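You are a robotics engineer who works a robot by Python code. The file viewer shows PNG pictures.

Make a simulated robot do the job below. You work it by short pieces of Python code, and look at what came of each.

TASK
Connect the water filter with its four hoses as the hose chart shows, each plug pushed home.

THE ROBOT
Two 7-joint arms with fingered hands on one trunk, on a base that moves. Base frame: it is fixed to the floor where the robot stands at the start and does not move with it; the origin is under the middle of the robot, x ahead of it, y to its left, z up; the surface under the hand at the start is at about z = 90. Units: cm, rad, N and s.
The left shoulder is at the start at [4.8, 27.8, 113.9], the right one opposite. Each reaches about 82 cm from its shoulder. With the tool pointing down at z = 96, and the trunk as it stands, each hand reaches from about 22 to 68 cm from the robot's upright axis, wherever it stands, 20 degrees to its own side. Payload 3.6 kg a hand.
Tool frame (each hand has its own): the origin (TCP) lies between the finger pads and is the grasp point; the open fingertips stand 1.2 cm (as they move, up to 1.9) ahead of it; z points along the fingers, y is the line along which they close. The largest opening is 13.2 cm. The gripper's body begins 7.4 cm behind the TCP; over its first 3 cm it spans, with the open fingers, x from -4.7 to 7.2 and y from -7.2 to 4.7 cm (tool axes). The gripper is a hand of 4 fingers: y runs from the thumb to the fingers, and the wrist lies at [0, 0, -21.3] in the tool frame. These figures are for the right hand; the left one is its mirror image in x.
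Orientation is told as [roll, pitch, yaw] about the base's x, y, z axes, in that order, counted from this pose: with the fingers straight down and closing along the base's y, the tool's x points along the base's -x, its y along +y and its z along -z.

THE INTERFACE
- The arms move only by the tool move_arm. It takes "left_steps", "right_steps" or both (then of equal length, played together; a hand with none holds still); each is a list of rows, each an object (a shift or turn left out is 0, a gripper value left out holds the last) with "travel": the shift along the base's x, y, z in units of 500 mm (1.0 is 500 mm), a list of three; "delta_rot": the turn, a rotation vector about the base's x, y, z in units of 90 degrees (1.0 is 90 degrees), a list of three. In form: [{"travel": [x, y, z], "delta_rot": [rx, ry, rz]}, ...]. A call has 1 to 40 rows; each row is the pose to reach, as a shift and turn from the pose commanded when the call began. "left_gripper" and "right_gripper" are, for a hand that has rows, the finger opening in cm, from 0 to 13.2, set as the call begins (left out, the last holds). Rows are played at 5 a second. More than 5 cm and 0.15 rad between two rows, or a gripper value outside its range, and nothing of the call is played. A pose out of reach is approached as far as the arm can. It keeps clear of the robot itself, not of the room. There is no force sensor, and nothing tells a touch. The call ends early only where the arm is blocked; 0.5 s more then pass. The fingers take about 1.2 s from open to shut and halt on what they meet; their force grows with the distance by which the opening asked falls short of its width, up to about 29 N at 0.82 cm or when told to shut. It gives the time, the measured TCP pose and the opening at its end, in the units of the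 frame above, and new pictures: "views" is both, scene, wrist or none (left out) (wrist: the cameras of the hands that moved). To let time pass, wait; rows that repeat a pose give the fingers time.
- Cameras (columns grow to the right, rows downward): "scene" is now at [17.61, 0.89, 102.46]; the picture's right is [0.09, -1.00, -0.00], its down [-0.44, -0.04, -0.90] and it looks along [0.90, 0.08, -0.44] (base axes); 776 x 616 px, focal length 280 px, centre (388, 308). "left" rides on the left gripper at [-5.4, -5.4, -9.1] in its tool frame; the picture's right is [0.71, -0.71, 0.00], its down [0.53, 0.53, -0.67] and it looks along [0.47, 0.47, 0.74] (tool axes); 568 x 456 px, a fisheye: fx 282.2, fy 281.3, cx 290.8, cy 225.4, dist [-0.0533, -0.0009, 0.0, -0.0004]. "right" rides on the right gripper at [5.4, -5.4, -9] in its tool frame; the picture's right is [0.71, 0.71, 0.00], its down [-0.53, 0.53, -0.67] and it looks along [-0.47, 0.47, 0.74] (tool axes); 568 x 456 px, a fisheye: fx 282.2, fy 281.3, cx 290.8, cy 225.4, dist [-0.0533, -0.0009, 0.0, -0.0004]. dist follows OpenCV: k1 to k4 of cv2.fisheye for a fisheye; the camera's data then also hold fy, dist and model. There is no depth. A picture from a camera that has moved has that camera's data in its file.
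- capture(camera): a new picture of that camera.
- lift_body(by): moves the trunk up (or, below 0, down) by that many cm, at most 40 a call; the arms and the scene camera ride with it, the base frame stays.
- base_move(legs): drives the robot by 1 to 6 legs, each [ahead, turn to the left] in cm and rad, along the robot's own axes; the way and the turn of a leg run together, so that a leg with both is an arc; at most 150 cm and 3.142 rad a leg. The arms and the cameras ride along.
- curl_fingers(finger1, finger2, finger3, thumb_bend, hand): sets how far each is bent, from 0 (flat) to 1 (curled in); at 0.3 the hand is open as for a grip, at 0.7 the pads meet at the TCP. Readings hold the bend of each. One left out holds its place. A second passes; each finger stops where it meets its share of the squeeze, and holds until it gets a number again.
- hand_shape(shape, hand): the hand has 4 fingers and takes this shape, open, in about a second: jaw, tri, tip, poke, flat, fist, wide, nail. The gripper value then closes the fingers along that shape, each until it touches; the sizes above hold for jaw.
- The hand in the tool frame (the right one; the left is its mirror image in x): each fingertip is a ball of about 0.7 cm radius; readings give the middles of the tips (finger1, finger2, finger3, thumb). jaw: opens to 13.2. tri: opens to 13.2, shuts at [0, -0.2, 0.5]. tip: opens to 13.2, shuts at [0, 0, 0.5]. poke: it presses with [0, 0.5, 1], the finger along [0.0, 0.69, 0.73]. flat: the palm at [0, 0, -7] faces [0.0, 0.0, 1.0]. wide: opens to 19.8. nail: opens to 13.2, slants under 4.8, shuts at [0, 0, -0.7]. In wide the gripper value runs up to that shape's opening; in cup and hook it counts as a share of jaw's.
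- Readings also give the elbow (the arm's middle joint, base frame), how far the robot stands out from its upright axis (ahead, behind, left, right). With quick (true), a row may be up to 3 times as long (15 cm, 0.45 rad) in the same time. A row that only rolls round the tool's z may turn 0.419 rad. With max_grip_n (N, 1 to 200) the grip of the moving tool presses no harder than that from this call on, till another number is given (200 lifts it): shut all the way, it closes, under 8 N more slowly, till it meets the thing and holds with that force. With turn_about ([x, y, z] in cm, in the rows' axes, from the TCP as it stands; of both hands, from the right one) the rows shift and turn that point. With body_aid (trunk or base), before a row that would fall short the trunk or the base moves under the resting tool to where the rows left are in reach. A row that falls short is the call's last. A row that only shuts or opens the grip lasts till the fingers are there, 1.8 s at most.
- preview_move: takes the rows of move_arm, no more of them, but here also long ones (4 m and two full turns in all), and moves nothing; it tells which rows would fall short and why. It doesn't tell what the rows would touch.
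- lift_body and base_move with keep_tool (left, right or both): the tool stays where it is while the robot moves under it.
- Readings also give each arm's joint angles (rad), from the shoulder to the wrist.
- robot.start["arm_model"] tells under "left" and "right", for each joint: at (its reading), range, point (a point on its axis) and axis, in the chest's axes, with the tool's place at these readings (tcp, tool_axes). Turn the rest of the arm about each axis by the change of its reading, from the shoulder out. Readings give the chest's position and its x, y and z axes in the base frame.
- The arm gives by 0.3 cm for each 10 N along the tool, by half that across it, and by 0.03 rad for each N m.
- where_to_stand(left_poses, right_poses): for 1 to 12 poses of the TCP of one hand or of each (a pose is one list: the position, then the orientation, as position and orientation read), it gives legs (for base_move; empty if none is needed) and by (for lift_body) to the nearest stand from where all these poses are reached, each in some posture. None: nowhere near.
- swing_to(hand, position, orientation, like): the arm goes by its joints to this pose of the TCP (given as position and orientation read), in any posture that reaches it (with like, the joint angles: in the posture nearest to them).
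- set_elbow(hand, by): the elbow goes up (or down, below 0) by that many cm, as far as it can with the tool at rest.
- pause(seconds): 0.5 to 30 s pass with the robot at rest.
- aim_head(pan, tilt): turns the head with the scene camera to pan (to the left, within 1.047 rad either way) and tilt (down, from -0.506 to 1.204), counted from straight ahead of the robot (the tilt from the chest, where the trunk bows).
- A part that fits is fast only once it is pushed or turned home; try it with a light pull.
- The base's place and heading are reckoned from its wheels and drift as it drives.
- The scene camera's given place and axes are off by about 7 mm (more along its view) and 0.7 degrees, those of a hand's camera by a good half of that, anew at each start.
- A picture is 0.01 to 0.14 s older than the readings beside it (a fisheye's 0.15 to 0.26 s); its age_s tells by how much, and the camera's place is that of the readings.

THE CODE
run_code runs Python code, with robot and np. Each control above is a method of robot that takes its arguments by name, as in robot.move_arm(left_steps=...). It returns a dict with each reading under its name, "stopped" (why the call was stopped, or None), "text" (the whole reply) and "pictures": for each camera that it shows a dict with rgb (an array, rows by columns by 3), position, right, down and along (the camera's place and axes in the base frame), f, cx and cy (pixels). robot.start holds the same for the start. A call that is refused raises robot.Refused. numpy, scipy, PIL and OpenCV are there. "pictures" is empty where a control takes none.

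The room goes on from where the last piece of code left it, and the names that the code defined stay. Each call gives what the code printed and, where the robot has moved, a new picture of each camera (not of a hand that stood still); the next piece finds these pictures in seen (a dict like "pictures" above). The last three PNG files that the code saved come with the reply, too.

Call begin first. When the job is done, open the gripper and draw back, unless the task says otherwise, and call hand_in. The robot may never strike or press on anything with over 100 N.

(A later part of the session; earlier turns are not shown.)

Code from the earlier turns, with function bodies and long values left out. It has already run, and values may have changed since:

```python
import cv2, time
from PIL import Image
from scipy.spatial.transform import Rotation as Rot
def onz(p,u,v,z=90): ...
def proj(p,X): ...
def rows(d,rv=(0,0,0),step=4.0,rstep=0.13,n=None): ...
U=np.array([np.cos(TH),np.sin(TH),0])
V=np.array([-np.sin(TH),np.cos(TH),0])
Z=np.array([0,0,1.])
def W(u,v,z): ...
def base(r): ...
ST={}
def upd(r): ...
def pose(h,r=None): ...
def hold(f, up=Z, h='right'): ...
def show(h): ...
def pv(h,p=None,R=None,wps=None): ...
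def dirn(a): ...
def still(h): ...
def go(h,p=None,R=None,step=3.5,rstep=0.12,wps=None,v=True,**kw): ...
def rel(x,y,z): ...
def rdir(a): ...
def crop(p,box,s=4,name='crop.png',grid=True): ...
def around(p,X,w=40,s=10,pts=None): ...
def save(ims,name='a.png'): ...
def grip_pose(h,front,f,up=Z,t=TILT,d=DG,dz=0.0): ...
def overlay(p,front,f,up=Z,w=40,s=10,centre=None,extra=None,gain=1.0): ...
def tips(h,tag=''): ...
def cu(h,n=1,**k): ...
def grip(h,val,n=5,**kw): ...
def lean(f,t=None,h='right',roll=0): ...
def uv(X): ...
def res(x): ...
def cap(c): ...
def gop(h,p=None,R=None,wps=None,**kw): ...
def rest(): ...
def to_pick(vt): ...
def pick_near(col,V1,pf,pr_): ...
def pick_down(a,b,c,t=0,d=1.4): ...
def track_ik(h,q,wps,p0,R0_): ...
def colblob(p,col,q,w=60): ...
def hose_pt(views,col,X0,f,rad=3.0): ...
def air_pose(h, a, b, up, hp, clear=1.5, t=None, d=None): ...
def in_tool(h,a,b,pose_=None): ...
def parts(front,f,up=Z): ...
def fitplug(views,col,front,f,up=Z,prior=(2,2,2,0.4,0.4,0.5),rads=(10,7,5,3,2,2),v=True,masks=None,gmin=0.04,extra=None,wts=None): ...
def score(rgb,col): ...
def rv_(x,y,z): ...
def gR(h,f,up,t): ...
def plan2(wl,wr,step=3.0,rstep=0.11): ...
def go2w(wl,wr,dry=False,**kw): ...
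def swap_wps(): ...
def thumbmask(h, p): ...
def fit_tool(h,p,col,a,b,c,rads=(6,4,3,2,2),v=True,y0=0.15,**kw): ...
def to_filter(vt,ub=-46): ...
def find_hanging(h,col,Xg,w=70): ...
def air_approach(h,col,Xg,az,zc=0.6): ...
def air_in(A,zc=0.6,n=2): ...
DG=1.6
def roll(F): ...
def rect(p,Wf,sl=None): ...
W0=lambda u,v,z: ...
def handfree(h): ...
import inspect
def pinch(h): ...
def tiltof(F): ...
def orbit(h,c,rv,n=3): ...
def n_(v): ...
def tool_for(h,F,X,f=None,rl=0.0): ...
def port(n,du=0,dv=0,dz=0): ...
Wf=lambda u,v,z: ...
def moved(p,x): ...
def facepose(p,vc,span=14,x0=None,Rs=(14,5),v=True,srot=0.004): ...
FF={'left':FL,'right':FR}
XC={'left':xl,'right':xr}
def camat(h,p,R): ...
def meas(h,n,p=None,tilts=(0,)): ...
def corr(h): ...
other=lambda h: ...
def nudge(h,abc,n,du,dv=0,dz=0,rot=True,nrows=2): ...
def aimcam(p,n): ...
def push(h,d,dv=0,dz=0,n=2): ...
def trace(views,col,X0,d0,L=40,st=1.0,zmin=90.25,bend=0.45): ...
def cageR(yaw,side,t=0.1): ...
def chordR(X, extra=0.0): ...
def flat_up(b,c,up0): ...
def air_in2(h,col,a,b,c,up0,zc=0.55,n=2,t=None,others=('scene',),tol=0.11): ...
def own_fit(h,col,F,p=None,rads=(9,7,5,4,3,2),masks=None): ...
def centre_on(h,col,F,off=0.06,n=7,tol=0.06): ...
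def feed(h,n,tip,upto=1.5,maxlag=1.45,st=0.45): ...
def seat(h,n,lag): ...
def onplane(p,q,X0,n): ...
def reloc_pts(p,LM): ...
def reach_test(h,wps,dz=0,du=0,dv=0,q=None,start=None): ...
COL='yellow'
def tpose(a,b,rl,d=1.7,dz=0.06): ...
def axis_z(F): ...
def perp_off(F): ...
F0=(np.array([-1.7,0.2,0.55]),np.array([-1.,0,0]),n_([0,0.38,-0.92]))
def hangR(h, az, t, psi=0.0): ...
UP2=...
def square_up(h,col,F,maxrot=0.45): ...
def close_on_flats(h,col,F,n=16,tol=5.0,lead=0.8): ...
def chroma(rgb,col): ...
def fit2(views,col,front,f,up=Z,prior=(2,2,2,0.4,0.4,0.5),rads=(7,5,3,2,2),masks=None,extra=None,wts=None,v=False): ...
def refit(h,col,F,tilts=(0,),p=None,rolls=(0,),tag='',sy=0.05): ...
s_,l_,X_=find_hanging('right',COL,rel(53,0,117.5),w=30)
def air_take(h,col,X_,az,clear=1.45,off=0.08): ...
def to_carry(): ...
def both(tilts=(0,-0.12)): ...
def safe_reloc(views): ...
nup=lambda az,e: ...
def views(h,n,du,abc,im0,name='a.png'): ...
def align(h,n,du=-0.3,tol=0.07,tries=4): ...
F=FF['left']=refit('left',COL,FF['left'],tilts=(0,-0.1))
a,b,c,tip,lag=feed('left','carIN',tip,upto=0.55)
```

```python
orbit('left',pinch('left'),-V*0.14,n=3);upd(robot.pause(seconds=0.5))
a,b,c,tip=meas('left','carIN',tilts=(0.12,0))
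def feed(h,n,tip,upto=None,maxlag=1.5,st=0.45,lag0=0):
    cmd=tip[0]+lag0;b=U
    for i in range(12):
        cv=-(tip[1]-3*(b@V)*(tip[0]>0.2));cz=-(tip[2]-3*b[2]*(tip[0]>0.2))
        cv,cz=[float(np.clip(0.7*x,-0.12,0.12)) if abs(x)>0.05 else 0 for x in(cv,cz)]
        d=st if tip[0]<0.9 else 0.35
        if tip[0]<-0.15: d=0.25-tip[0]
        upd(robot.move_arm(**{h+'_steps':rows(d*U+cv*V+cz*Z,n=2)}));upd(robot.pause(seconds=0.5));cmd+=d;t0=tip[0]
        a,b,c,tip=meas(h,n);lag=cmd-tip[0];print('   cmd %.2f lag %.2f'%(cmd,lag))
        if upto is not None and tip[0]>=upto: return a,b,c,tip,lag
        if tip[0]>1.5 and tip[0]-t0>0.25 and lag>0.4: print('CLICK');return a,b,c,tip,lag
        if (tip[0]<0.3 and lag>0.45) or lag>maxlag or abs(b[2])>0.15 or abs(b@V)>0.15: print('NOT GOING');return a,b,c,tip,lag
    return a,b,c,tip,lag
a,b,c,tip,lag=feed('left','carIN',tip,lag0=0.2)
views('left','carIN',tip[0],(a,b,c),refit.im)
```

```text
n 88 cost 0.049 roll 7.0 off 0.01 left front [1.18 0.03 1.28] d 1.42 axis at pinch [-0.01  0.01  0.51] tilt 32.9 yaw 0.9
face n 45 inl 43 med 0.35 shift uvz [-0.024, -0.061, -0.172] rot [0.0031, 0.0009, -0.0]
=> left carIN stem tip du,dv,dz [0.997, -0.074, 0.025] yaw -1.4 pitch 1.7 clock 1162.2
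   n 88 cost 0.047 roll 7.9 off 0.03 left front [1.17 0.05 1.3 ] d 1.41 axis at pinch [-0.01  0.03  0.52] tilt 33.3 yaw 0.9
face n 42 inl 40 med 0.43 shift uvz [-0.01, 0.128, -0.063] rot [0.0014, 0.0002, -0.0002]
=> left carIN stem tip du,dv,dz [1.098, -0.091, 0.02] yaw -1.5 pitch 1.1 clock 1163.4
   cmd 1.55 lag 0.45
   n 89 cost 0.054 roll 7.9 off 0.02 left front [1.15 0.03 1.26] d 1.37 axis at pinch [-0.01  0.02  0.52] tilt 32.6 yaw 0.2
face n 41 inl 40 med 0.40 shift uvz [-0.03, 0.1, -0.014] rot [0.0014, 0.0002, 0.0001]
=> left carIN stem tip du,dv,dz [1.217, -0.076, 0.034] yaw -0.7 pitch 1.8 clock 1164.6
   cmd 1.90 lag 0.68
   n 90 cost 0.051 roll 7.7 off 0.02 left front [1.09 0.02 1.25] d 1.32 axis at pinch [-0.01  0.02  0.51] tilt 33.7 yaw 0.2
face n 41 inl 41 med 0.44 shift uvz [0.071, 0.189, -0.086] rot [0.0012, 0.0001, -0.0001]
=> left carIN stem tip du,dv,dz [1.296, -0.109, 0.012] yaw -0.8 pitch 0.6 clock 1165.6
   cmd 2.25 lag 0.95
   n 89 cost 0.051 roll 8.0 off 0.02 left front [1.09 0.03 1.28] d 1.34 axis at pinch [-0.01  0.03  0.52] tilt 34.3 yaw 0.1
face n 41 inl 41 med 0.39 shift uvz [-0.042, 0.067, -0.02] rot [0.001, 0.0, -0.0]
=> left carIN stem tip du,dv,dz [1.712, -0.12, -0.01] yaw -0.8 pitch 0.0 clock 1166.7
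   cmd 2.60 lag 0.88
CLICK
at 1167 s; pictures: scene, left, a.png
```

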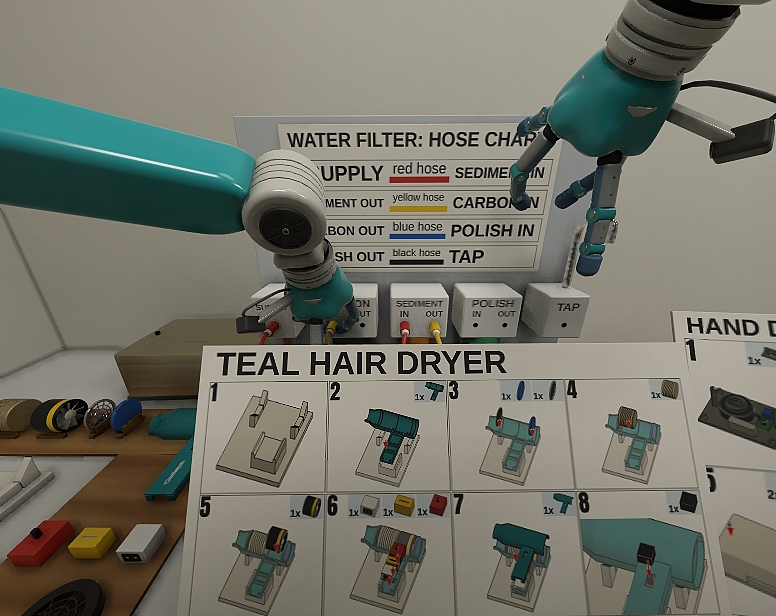

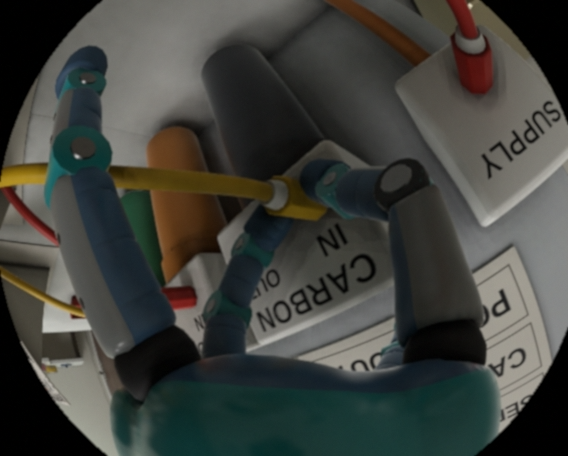

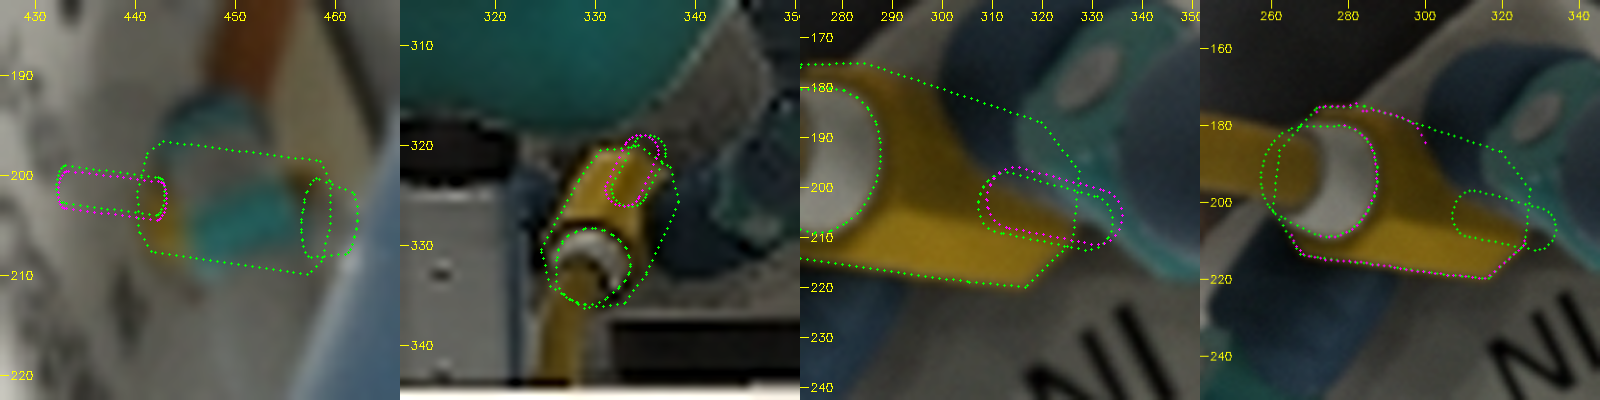

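```python
assert seat('left','carIN',lag-0.1)>1.58
cu('left',1,finger2=0.6,thumb_bend=0.6)
p,R=pose('left')
gop('left',wps=[(p-1.0*U+2*Z+0.3*V,R),(p-2.5*U+8*Z+1.5*V,R),(p-5*U+18*Z+6*V,R)])
upd(robot.move_arm(left_steps=rows([0,0,0],n=2),right_steps=rows([0,0,0],n=2),left_gripper=4,right_gripper=4))
go2w([(W(24,120,127),lean(U,0.0,'left'))],[(W(24,90,127),lean(U,0.0,'right'))])
upd(robot.pause(seconds=0.6))
pl,pr=cap('left'),cap('right')
plm=moved(pl,facepose(pl,108,span=16));prm=moved(pr,facepose(pr,92,span=22))
P=trace([plm,prm],'yellow',port('carIN',-3.1),-U,L=37)
for i,x in enumerate(P):
    if i%3==0: print(i,uv(x))
save([crop(plm,(130,90,380,300),3,None),crop(prm,(250,90,500,300),3,None)])
```

```text
moved [0.044, -0.006, -0.01] f2 [0.02, 1.16, 0.46] th [0.02, -1.11, 0.43] None
   n 89 cost 0.062 roll 7.4 off 0.00 left front [1.07 0.02 1.23] d 1.29 axis at pinch [-0.    0.03  0.5 ] tilt 34.1 yaw -0.4
face n 39 inl 39 med 0.43 shift uvz [-0.049, 0.076, -0.003] rot [0.0019, 0.0003, 0.0002]
=> left carIN stem tip du,dv,dz [1.699, -0.092, 0.005] yaw -0.3 pitch 0.1 clock 1167.9
moved [-0.19, 0.095, -0.06] f2 [0.05, 1.23, 0.41] th [0.02, -1.11, 0.43] None
   n 86 cost 0.045 roll 2.5 off 0.06 left front [1.21 0.05 1.42] d 1.52 axis at pinch [-0.03  0.05  0.55] tilt 35.1 yaw -0.1
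face n 42 inl 41 med 0.44 shift uvz [-0.053, 0.107, 0.046] rot [0.0009, 0.0001, -0.0002]
=> left carIN stem tip du,dv,dz [1.694, -0.051, -0.008] yaw -0.4 pitch -0.3 clock 1169.3
moved [0.066, -0.009, -0.02] f2 [0.05, 1.23, 0.41] th [0.02, -1.11, 0.43] None
SEAT carIN pushed 1.70 pulled 1.69
{'finger2': 0.6, 'thumb_bend': 0.6} bend [0.07, 0.6, 0.0, 0.6] f2 [0.05 2.43 0.53] th [ 0.06 -2.29  0.47] dist 4.72 f1 [-9.48  0.02 -0.91] f3 [ 9.97  0.   -1.24] open 8.39
left uvz [ 27.58 118.6  128.45] rpy [0.   0.61 3.14] q [ 1.55  0.91 -1.22  1.92  1.16 -1.46 -0.22] elb [  5.38 145.88 144.61] stop None
left uvz [ 23.89 120.23 126.97] rpy [0.   0.   3.14] q [ 1.55  0.81 -1.16  1.53  1.7  -1.71 -0.53] elb [  6.97 143.41 144.09] stop None
right uvz [ 24.21  89.88 126.78] rpy [ 0. -0. -0.] q [ 1.87  0.78 -1.64  1.48  1.99 -1.42 -0.57] elb [  6.18  67.23 151.62] stop None
face n 81 inl 81 med 0.16 shift uvz [0.015, 0.046, -0.044] rot [0.0004, 0.0001, -0.0004]
face n 173 inl 173 med 0.08 shift uvz [-0.016, 0.215, -0.106] rot [-0.0002, 0.0003, -0.0027]
0 [ 30.9  112.65 109.96]
3 [ 27.92 112.32 110.06]
6 [ 25.07 111.51 109.66]
9 [ 22.43 110.3  108.93]
12 [ 20.05 108.72 108.04]
15 [ 18.08 106.6  107.27]
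18 [ 17.1  103.85 106.75]
21 [ 17.22 100.93 106.16]
24 [ 18.71  98.38 106.29]
27 [ 21.21  96.85 106.79]
30 [ 23.96  96.35 107.83]
33 [ 26.73  96.45 108.97]
36 [ 29.59  96.79 109.79]
at 1178 s; pictures: scene, right, left, a.png
```

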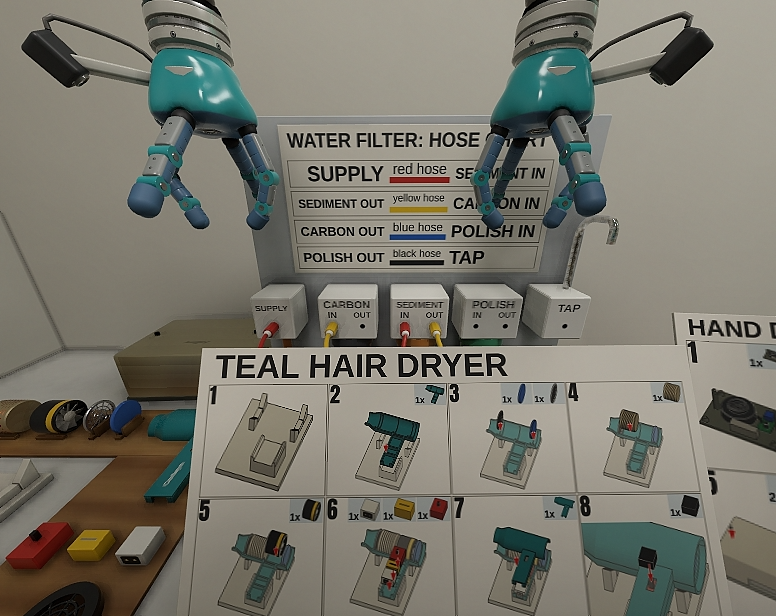

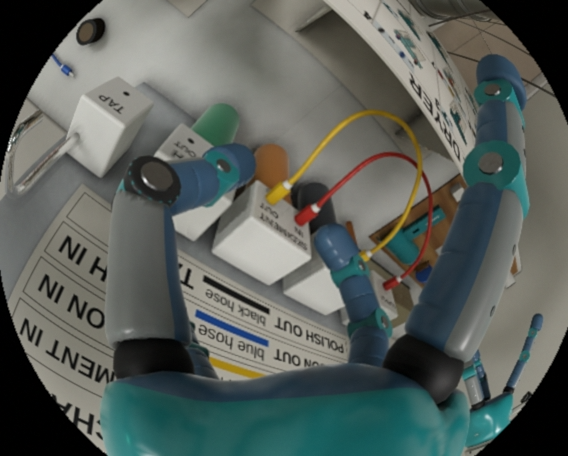

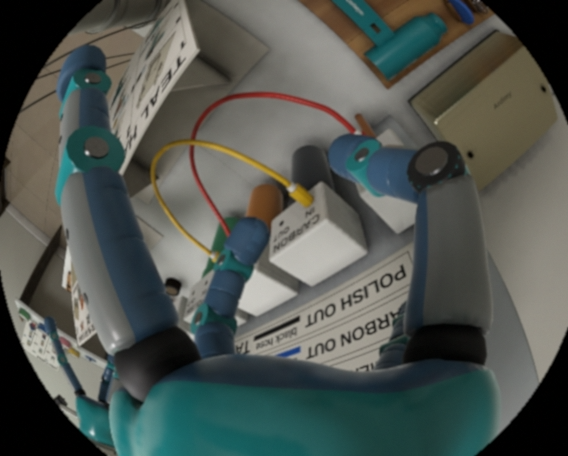

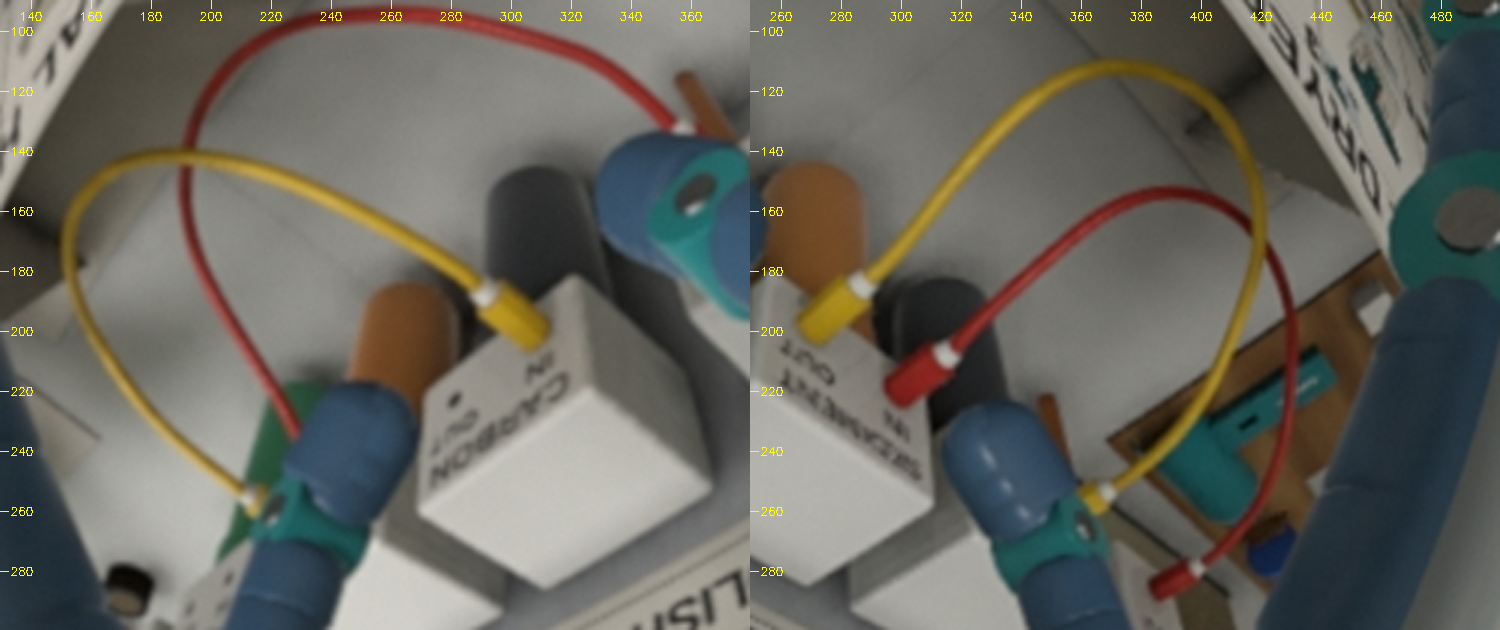

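```python
def thumbpoly(h):
    m=np.ones((456,568),np.uint8)
    q={'right':[(210,150),(290,150),(290,192),(282,205),(262,217),(240,232),(210,235)],'left':[(294,150),(375,150),(375,230),(345,224),(322,212),(305,201),(294,188)]}[h]
    cv2.fillPoly(m,[np.array(q,np.int32)],0);return m
TILT=np.radians(35);rest();TILT=np.radians(40)
to_pick(-4)
upd(robot.aim_head(pan=-0.95,tilt=0.45))
s_=cap('scene');im=s_['rgb'].copy()
for X in[(23.5,71.9,116.5),(48.4,11.3,90.7),(61.55,0.8,90),(34,90.2,110),(32.7,96.79,110)]:
    q=proj(s_,W(*X));print(X,q);cv2.circle(im,tuple(q.round().astype(int)),1,(0,255,0),-1)
save([crop(im,(190,190,330,290),5,None),crop(im,(500,300,640,400),5,None)])
```

```text
left uvz [ 20.68 129.5  140.17] rpy [-0.    0.61  3.15] q [ 1.62  1.32 -0.99  2.1   1.49 -1.58 -0.41] elb [ -3.41 154.62 149.8 ] stop None
right uvz [ 20.47  77.25 140.17] rpy [-0.   -0.61  0.01] q [ 2.1   1.41 -1.59  2.12  1.6  -1.29 -0.41] elb [ -7.41  52.79 156.4 ] stop None
base None [-32.61 103.83   0.01]
base None [-26.24 104.49   1.73]
base None [-22.56  56.78   1.56]
base None [-22.53  -3.44   1.57]
(23.5, 71.9, 116.5) [263.12 221.87]
(48.4, 11.3, 90.7) [552.25 355.01]
(61.55, 0.8, 90) [610.4  345.58]
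(34, 90.2, 110) [263.74 233.65]
(32.7, 96.79, 110) [247.33 231.83]
at 1195 s; pictures: scene, right, left, a.png
```

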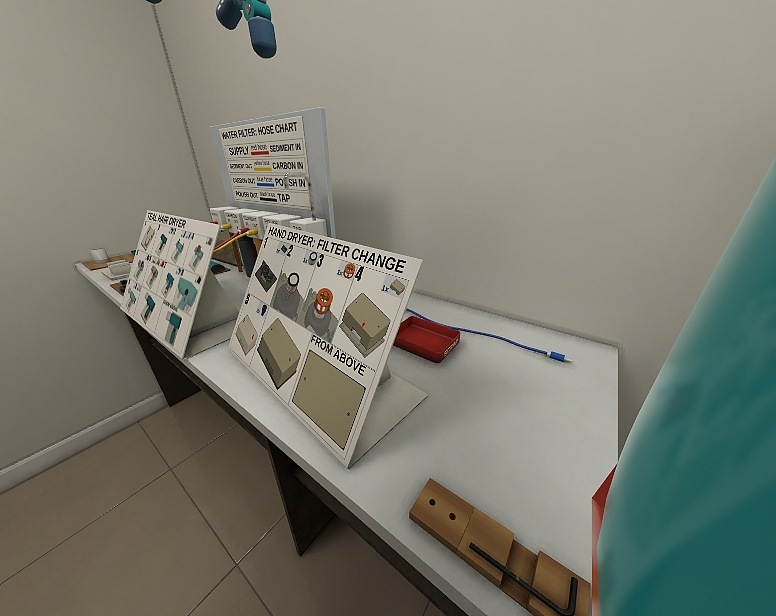

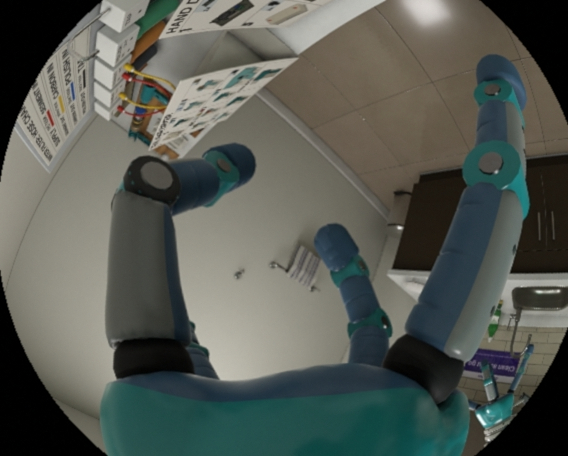

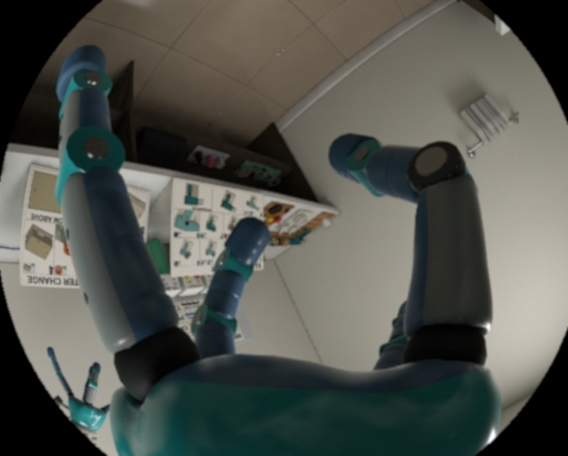

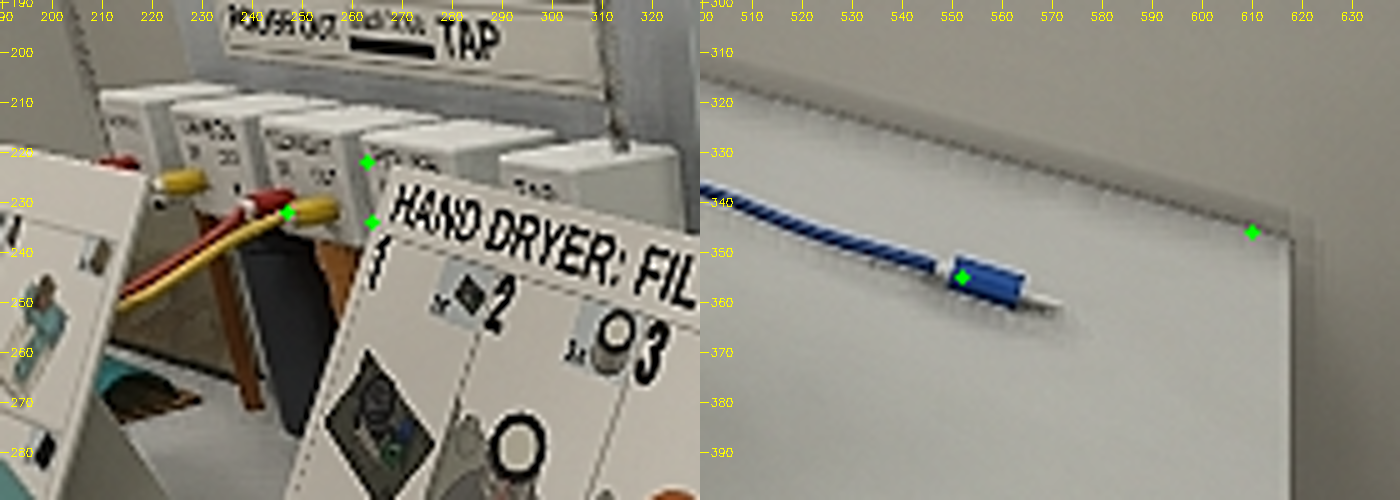

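```python
reloc_pts(s_,[((23.5,71.9,116.5),(267.8,222)),((48.2,11.5,90.7),(557,356)),((61.55,0.8,90),(618,347.3)),((32.7,96.79,110),(253,231.8)),((32.7,112.65,110),(226,225.8))]);print(base(ST))
COL='blue'
p_,R_=grip_pose('left',rel(43,13,117),-Z,rdir(1.57),t=TILT,d=DG)
gop('left',wps=[(rel(45,20,124),lean(rdir(0),0.3,'left')),(p_,R_)]);grip('left',3.4,2)
OUT=[(W(28,42,134),hold(dirn(1))),(W(46,26,124),hold(dirn(0))),(W(47,16,106),hold(dirn(-1.57)))]
gop('right',wps=OUT[:2]);V0=still('right');gop('right',wps=OUT[2:]);grip('right',2.7,4)
V1=still('right')
print(proj(V1,W(48.2,10.2,90.72)),proj(V1,W(48.2,12.8,90.72)))
Image.fromarray(V0['rgb']).save('b.png')
```

```text
shift [ 0.62 -1.3   0.   -0.01] res [ 0.7 -0.2  0.2  0.7 -0.7  0.  -0.8 -0.1  0.1  0.4]
(np.float64(-22.433446476503285), np.float64(-2.560565238613573), np.float64(1.5797059256962642))
left uvz [-36.31  40.26 118.91] rpy [-0.   -0.87  0.01] q [ 0.95  1.1  -0.96  1.91  1.99 -0.9   0.74] elb [-74.29  20.85 132.96] stop None
grip 3.4 bend [0.05, 0.61, 0.07, 0.6] f2 [-0.04  2.25  0.47] th [ 0.13 -2.28  0.44] dist 4.53 f1 [-9.6   0.11 -0.94] f3 [ 9.48 -0.07 -0.82] open 3.39
right uvz [ 45.94  25.81 124.12] rpy [ 0.  0. -0.] q [ 1.66  2.06 -1.85  1.51  1.86 -1.45 -0.28] elb [ 34.94  -1.05 147.83] stop None
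right uvz [ 47.11  16.24 106.02] rpy [-0.   -0.   -1.56] q [ 1.4   2.04 -2.3   1.61  2.   -0.77  1.1 ] elb [ 35.59  -1.37 147.61] stop None
grip 2.7 bend [0.08, 0.62, 0.05, 0.62] f2 [0.04 2.01 0.47] th [ 0.1  -1.98  0.49] dist 3.99 f1 [ 9.34  0.05 -0.71] f3 [-9.68  0.03 -1.02] open 2.63
[251.67 150.44] [270.27 132.75]
at 1212 s; pictures: scene, right, left, b.png
```

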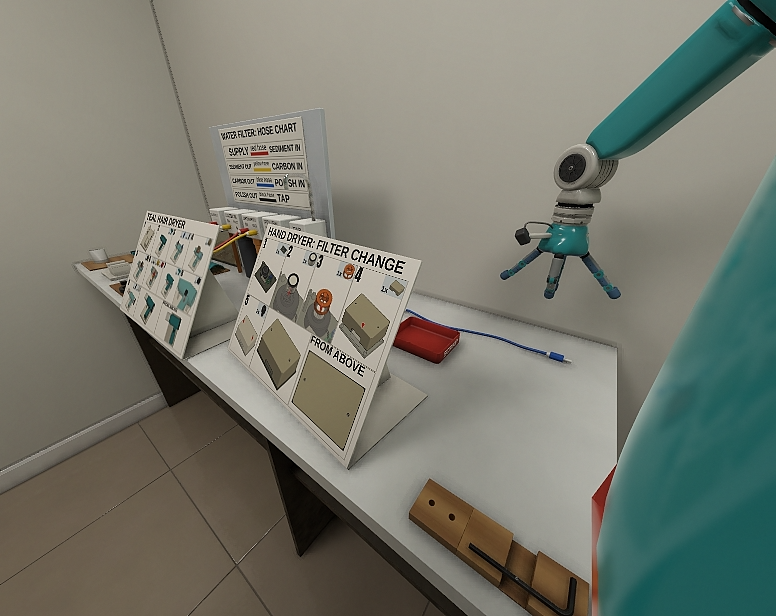

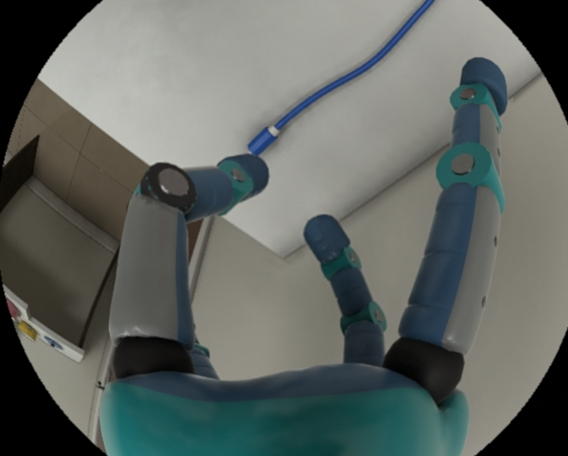

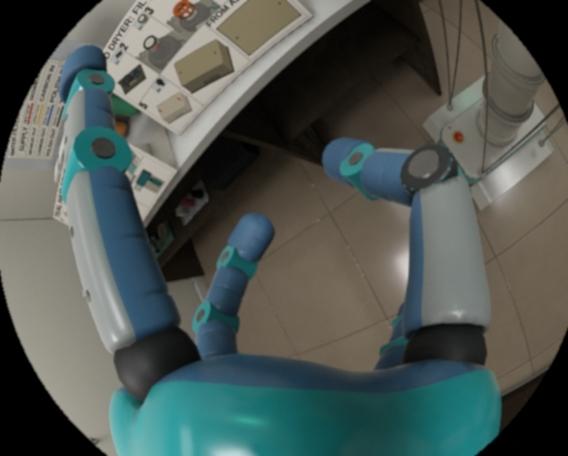

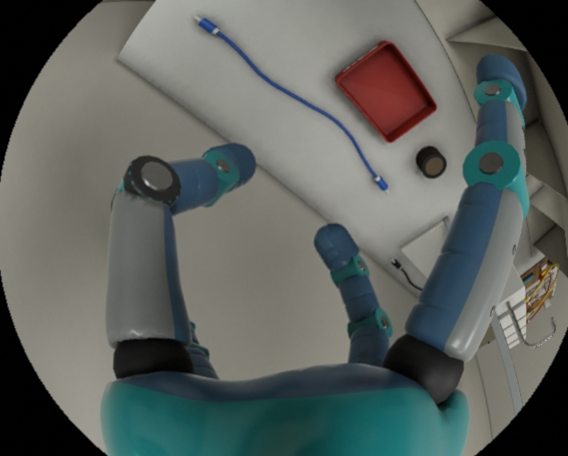

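```python
a=onz(V1,252,151,90.72);b=a-onz(V1,271,133,90.72);b=n_(b*[1,1,0])
p,R=tpose(a,b,0)
gop('right',wps=[(p+7*Z+1.5*b,R),(p+3.2*Z+1.5*b-0.6*U,R)],step=2.5);upd(robot.pause(seconds=0.6));V2=still('right')
a,b,c=fit2([V2],COL,a,b,Rot.from_rotvec(b*0.39).apply(Z),prior=(2,2,0.002,0.002,0.4,0.5),rads=(9,6,4,3,2,2));b=n_(b*[1,1,0]);print(uv(a),np.arctan2(b@V,b@U),fit2.cost,len(fit2.ob))
i0=overlay(V2,a,b,c,centre=a-1.3*b,s=4,w=52,gain=1.3);save([i0])
assert fit2.cost<0.08 and len(fit2.ob)>60
grip('right',2.5,2)
p,R=tpose(a,b,0,dz=0.0)
gop('right',wps=[(p+2.5*Z,R),(p+0.9*Z,R)],step=1.2,v=False);upd(robot.pause(seconds=0.6))
go('right',p,R,step=0.4);print('aim',uv(p));upd(robot.pause(seconds=0.5))
grip('right',0.5,7,max_grip_n=5)
F=refit('right',COL,F0);save([i0,refit.im])
```

```text
right uvz [47.59 10.09 94.49] rpy [ 0.   -0.   -1.57] q [ 0.71  1.75 -2.09  1.46  2.63 -0.36  0.61] elb [ 36.51   4.39 142.11] stop None
[48.17 10.4  90.72] -1.5745288617708653 0.03656266895214798 78
grip 2.5 bend [0.09, 0.63, 0.05, 0.62] f2 [-0.01  1.89  0.52] th [ 0.02 -1.85  0.47] dist 3.74 f1 [ 9.12 -0.04 -0.46] f3 [-9.68  0.03 -1.02] open 2.5
right uvz [48.12 12.09 91.27] rpy [-0.    0.   -1.57] q [ 0.54  1.66 -1.89  1.34  2.61 -0.4   0.64] elb [ 36.6    5.12 138.05] stop None
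aim [48.18 12.1  91.22]
grip 0.5 bend [0.19, 0.67, 0.15, 0.66] f2 [-0.04  1.18  0.48] th [ 0.02 -1.34  0.52] dist 2.52 f1 [8.45 0.02 0.  ] f3 [-8.67  0.05 -0.08] open 1.35
 n 70 cost 0.027 roll -17.7 off -0.04 right front [-1.72  0.03  0.47] d 1.72 axis at pinch [-0.    0.02  0.46] tilt 0.1 yaw 0.2
at 1220 s; pictures: scene, right, a.png
```

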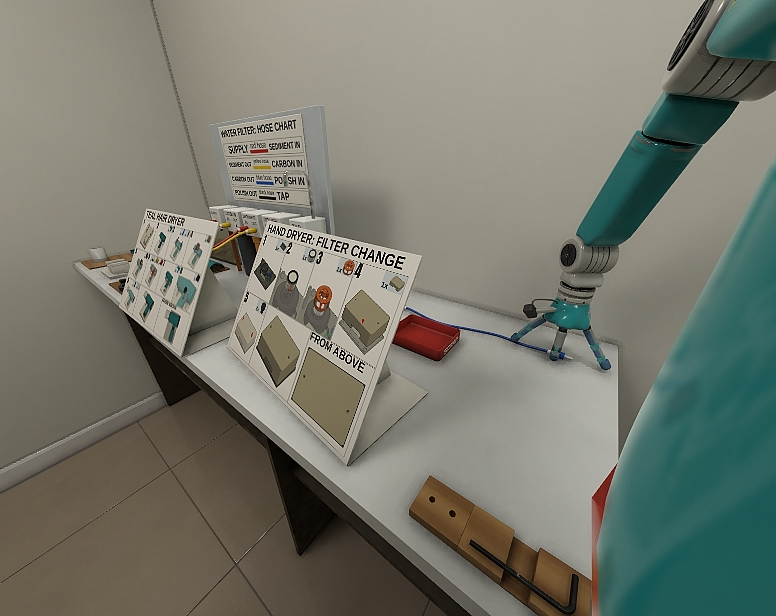

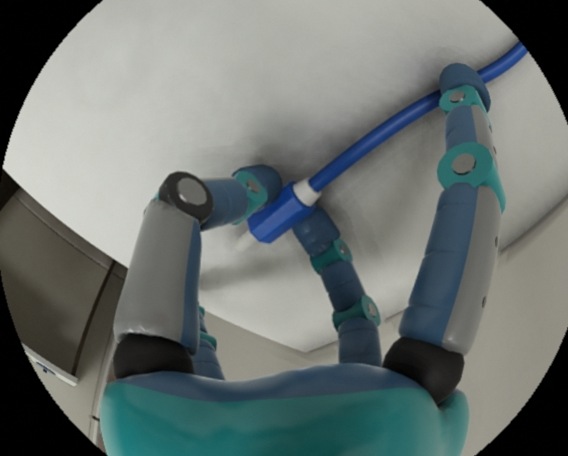

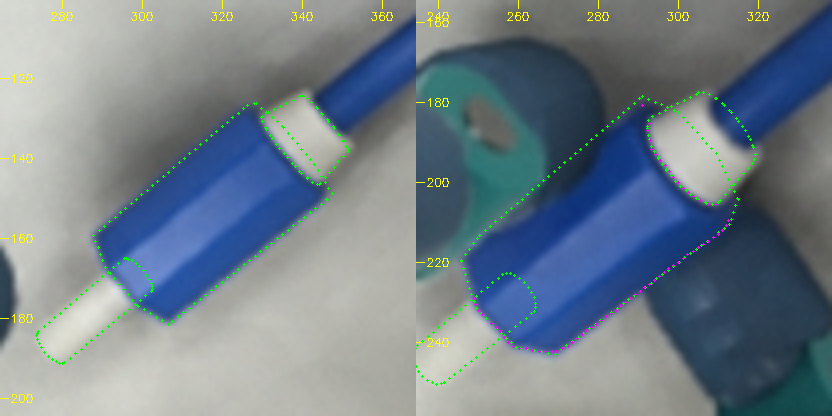

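```python
FF['right']=F
p,R=pose('right')
go('right',p+3.5*Z,R,step=1.0,v=False);grip('right',0.5,2,max_grip_n=12)
FF['right']=refit('right',COL,FF['right']);i0=refit.im
UP=[(W(49,18,108),hold(dirn(-1.57))),(W(50,26,124),lean(dirn(-0.6),0.1)),(W(49,32,142),lean(dirn(0.3),0.6))]
gop('right',wps=UP,step=3.0,rstep=0.13)
FF['right']=refit('right',COL,FF['right'],tilts=(-0.1,));save([i0,refit.im])
assert -0.12<perp_off(FF['right'])<0.17
UP2=[(W(42,38,166),lean(dirn(0.7),1.2)),(W(25,44,167),lean(dirn(1.3),1.2)),(rel(48,-20,166),lean(rdir(0.4),1.3)),(rel(45,-3,159),hangR('right',0.6,-0.1,0.2))]
gop('right',wps=UP2[:2],step=3.5,rstep=0.13,v=False)
gop('right',wps=UP2[2:],step=3.0,rstep=0.13)
upd(robot.aim_head(pan=0,tilt=0.35));upd(robot.pause(seconds=1.5))
FF['right']=refit('right',COL,FF['right']);i0=refit.im
s_,l_,X_=find_hanging('left',COL,rel(46,-3,118),w=45)
print([(X_-rel(0,0,0))@rdir(0),(X_-rel(0,0,0))@rdir(1.5708),X_[2]])
save([cv2.resize(i0,(400,400)),around(s_,X_,50,4),around(l_,X_,50,4)],'b.png')
```

```text
grip 0.5 bend [0.26, 0.67, 0.17, 0.66] f2 [-0.04  1.18  0.48] th [-0.06 -1.28  0.45] dist 2.46 f1 [ 7.69 -0.09  0.34] f3 [-8.4  -0.09 -0.05] open 1.17
 n 56 cost 0.075 roll 16.6 off -0.10 right front [-1.8   0.26  0.61] d 1.82 axis at pinch [-0.01  0.04  0.4 ] tilt 6.7 yaw 6.8
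right uvz [ 49.09  31.75 142.03] rpy [ 0.01 -0.6   0.29] q [ 1.23  2.   -0.93  1.56  1.35 -1.66 -0.43] elb [ 34.51   0.68 149.55] stop None
 n 62 cost 0.062 roll 13.9 off -0.28 right front [-1.7   0.32  0.44] d 1.71 axis at pinch [-0.03  0.02  0.22] tilt 7.6 yaw 10.4
Traceback (most recent call last):
  File "code179", line 8, in <module>
    assert -0.12<perp_off(FF['right'])<0.17
           ^^^^^^^^^^^^^^^^^^^^^^^^^^^^^^^^
AssertionError
at 1228 s; pictures: scene, right, a.png
```

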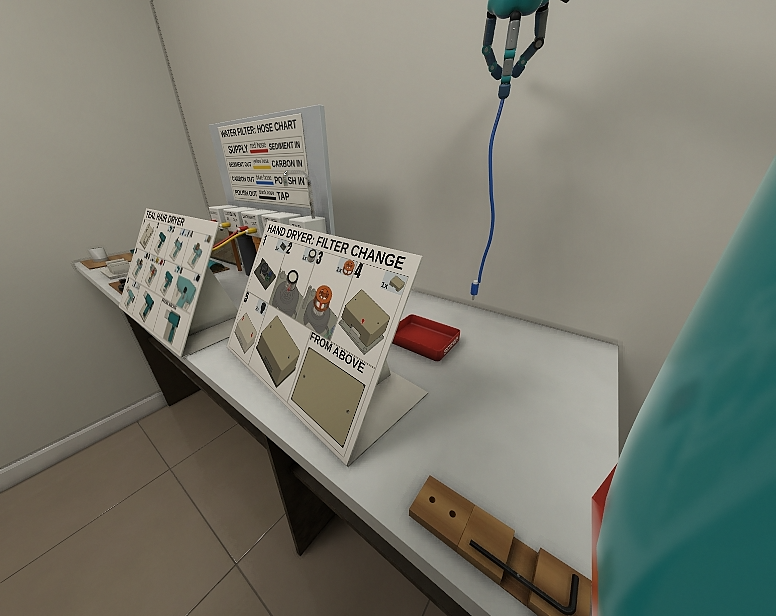

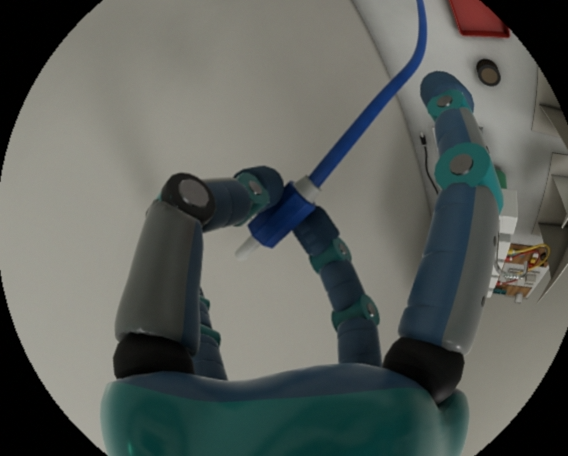

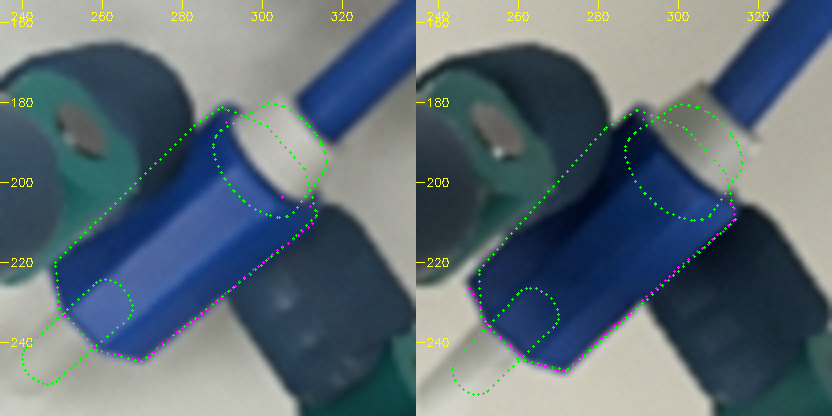

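```python
def thumbpoly(h):
    m=np.ones((456,568),np.uint8)
    q={'right':[(210,150),(283,150),(285,186),(280,201),(262,213),(240,228),(210,235)],'left':[(299,150),(375,150),(375,228),(345,221),(324,209),(306,199),(298,186)]}[h]
    cv2.fillPoly(m,[np.array(q,np.int32)],0);return m
src=inspect.getsource(refit).replace("return [((a+s*b)[1]-y0)/sy]","return [((a+s*b)[1]-y0)/sy,(b[1]+0.03)/0.04]");exec(src);refit_src=src
src=inspect.getsource(fit2).replace("rear=(vd@f_)/np.linalg.norm(vd)>0.25","rear=(vd@f_)/np.linalg.norm(vd)>0.05");exec(src);fit2_src=src
b0=n_([-1,0,-0.18]);FF['right']=refit('right',COL,(np.array([0,0.05,0.48])+1.68*b0,b0,F[2]),tilts=(0,),rolls=(0,0.3));save([refit.im])
assert -0.12<perp_off(FF['right'])<0.17
UP2=[(W(42,38,166),lean(dirn(0.7),1.2)),(W(25,44,167),lean(dirn(1.3),1.2)),(rel(48,-20,166),lean(rdir(0.4),1.3)),(rel(45,-3,159),hangR('right',0.6,-0.1,0.2))]
gop('right',wps=UP2[:2],step=3.5,rstep=0.13,v=False)
gop('right',wps=UP2[2:],step=3.0,rstep=0.13)
upd(robot.aim_head(pan=0,tilt=0.35));upd(robot.pause(seconds=1.5))
FF['right']=refit('right',COL,FF['right']);i0=refit.im
s_,l_,X_=find_hanging('left',COL,rel(46,-3,118),w=45)
print([(X_-rel(0,0,0))@rdir(0),(X_-rel(0,0,0))@rdir(1.5708),X_[2]])
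save([cv2.resize(i0,(400,400)),around(s_,X_,50,4),around(l_,X_,50,4)],'b.png')
```

```text
n 75 cost 0.063 roll -11.5 off 0.27 right front [-1.84  0.14  0.25] d 1.83 axis at pinch [-0.09  0.26  0.75] tilt -16.1 yaw -3.7
Traceback (most recent call last):
  File "code180", line 8, in <module>
    assert -0.12<perp_off(FF['right'])<0.17
           ^^^^^^^^^^^^^^^^^^^^^^^^^^^^^^^^
AssertionError
at 1232 s; pictures: a.png
```

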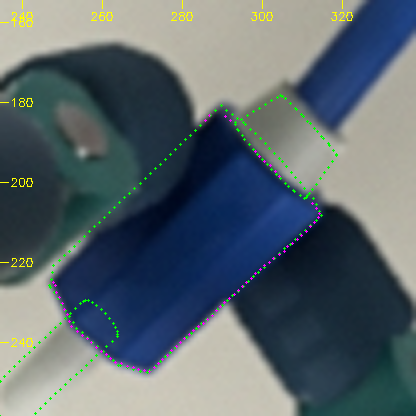

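```python
refit_src=refit_src.replace("return [((a+s*b)[1]-y0)/sy,(b[1]+0.03)/0.04]","return [((a+s*b)[1]-y0)/(sy*5)]*36+[(b[1]+0.04)/0.15]*6");exec(refit_src)
FF['right']=refit('right',COL,FF['right'])
UP2=[(W(42,38,166),lean(dirn(0.7),1.2)),(W(25,44,167),lean(dirn(1.3),1.2)),(rel(48,-20,166),lean(rdir(0.4),1.3)),(rel(45,-3,159),hangR('right',0.6,-0.1,0.2))]
gop('right',wps=UP2[:2],step=3.5,rstep=0.13,v=False)
gop('right',wps=UP2[2:],step=3.0,rstep=0.13)
upd(robot.aim_head(pan=0,tilt=0.35));upd(robot.pause(seconds=1.5))
FF['right']=refit('right',COL,FF['right']);i0=refit.im
s_,l_,X_=find_hanging('left',COL,rel(46,-3,118),w=45)
print([(X_-rel(0,0,0))@rdir(0),(X_-rel(0,0,0))@rdir(1.5708),X_[2]])
save([cv2.resize(i0,(400,400)),around(s_,X_,50,4),around(l_,X_,50,4)],'b.png')
```

```text
n 78 cost 0.049 roll -20.6 off -0.18 right front [-1.6   0.03  0.07] d 1.65 axis at pinch [0.03 0.01 0.33] tilt -9.1 yaw 0.5
right uvz [-19.67  42.42 158.99] rpy [-1.11 -1.35  3.3 ] q [ 1.68  0.89 -0.71  2.13  0.84 -1.26 -0.64] elb [ 18.3   28.62 149.1 ] stop None
 n 76 cost 0.059 roll -20.0 off -0.10 right front [-1.67 -0.    0.16] d 1.70 axis at pinch [ 0.01 -0.    0.4 ] tilt -8.1 yaw 0.0
[np.float64(46.84911982105201), np.float64(-4.33489196949505), np.float64(118.50296240273458)]
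at 1245 s; pictures: scene, right, b.png
```

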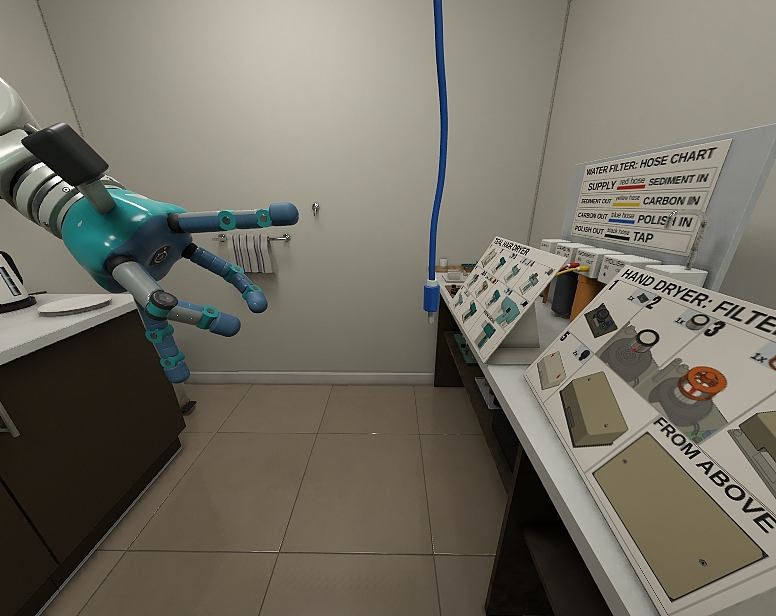

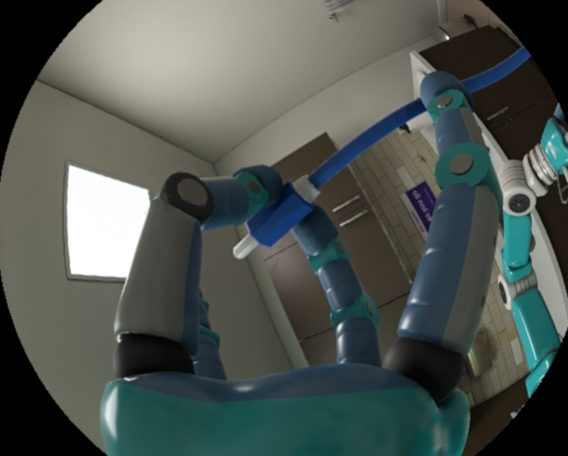

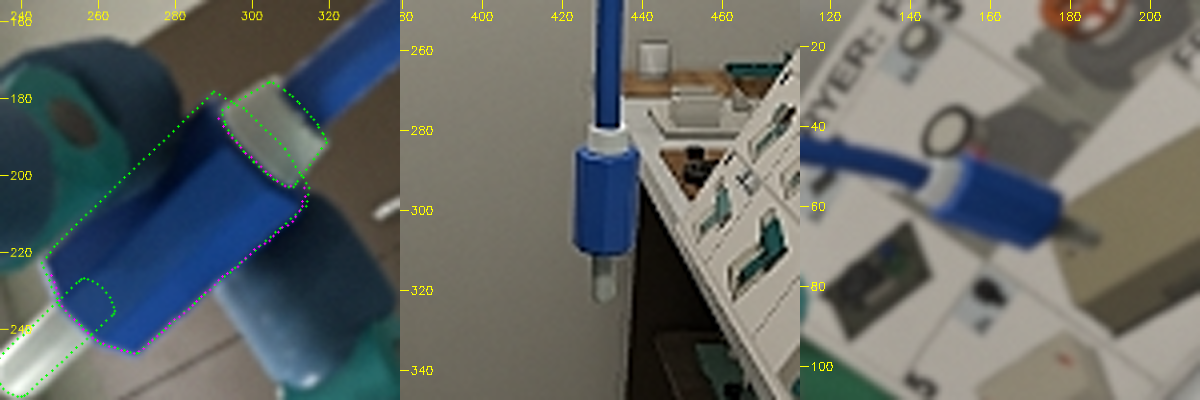

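```python
F=air_take('left',COL,X_,1.57,off=0.1)
FF['right']=refit('right',COL,FF['right'])
```

```text
fit n [48 52] med 0.15 collar -0.12 dx [ 0.    0.03  0.21  0.   -0.02 -0.16]
hose offset 0.74 at 8.9, yaw 0.080
fit n [40 92] med 0.24 collar -0.16 dx [-0.36  0.25 -0.26 -0.02  0.   -0.11]
fit n [40 93] med 0.26 collar -0.15 dx [-0.36  0.25 -0.25 -0.02  0.01  0.27]
hose offset 0.68 at 8.9, yaw 0.086
roll -1.8 turn 0.032
up -0.24 along -0.20 y 0.09 roll -2.0 n 118
up 0.01 along -0.03 y 0.10 roll -2.1 n 115
 n 65 cost 0.096 roll 15.9 off -0.21 right front [-1.8   0.3   0.57] d 1.81 axis at pinch [-0.04 -0.01  0.29] tilt 9.2 yaw 9.9
at 1250 s; pictures: scene, left, a.png
```

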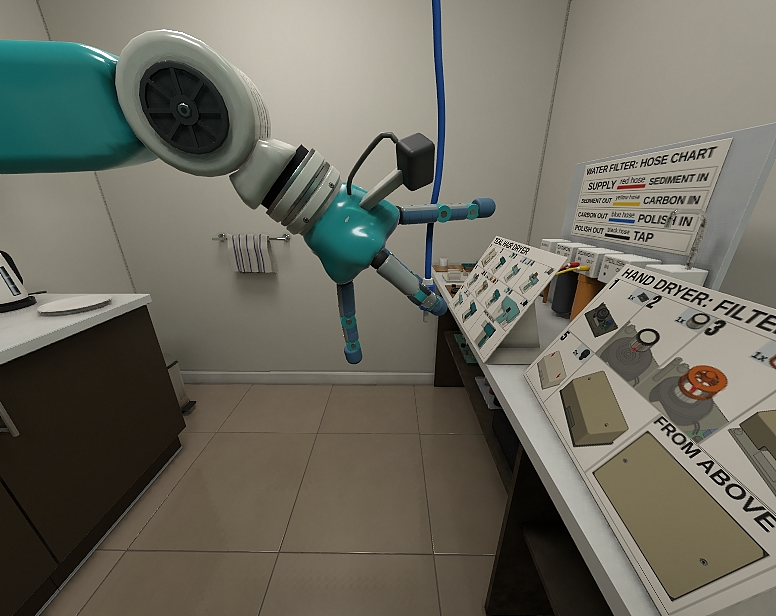

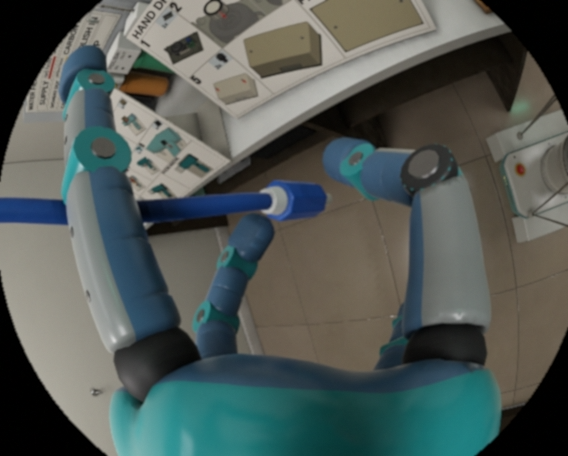

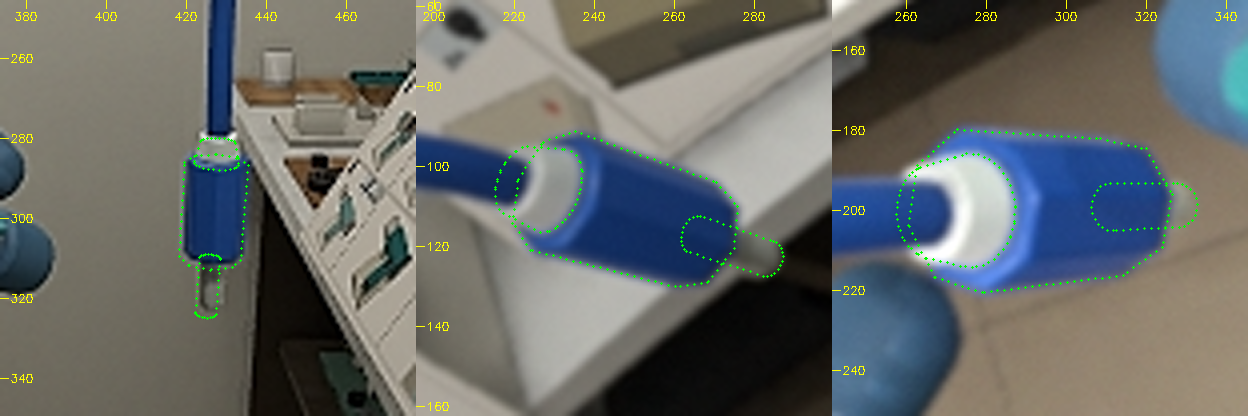

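```python
grip('left',0.5,7,max_grip_n=5);grip('left',0.5,2,max_grip_n=16)
FF['left']=refit('left',COL,F);il=refit.im
b0=n_([-1,0,-0.16]);FF['right']=refit('right',COL,(np.array([0,0.02,0.44])+1.68*b0,b0,n_([0.15,0.35,-0.9])));save([il,refit.im]);tips('right')
```

```text
grip 0.5 bend [0.23, 0.66, 0.23, 0.67] f2 [-0.04  1.26  0.6 ] th [-0.03 -1.09  0.46] dist 2.35 f1 [-8.    0.02  0.27] f3 [7.95 0.02 0.2 ] open 1.04
grip 0.5 bend [0.25, 0.67, 0.26, 0.67] f2 [-0.04  1.27  0.5 ] th [-0.03 -1.09  0.46] dist 2.36 f1 [-7.66 -0.01  0.27] f3 [7.71 0.11 0.33] open 1.01
 n 76 cost 0.054 roll 6.4 off 0.03 left front [1.01 0.07 1.48] d 1.40 axis at pinch [-0.02  0.11  0.53] tilt 42.8 yaw -1.7
 n 66 cost 0.104 roll 15.7 off -0.22 right front [-1.79  0.3   0.56] d 1.80 axis at pinch [-0.04 -0.01  0.28] tilt 9.0 yaw 9.8
 bend [0.27, 0.68, 0.19, 0.66] f2 [0.03 1.11 0.38] th [ 0.   -1.33  0.46] dist 2.44 f1 [7.58 0.03 0.24] f3 [-8.36  0.06  0.12] open 1.2
at 1253 s; pictures: scene, left, a.png
```

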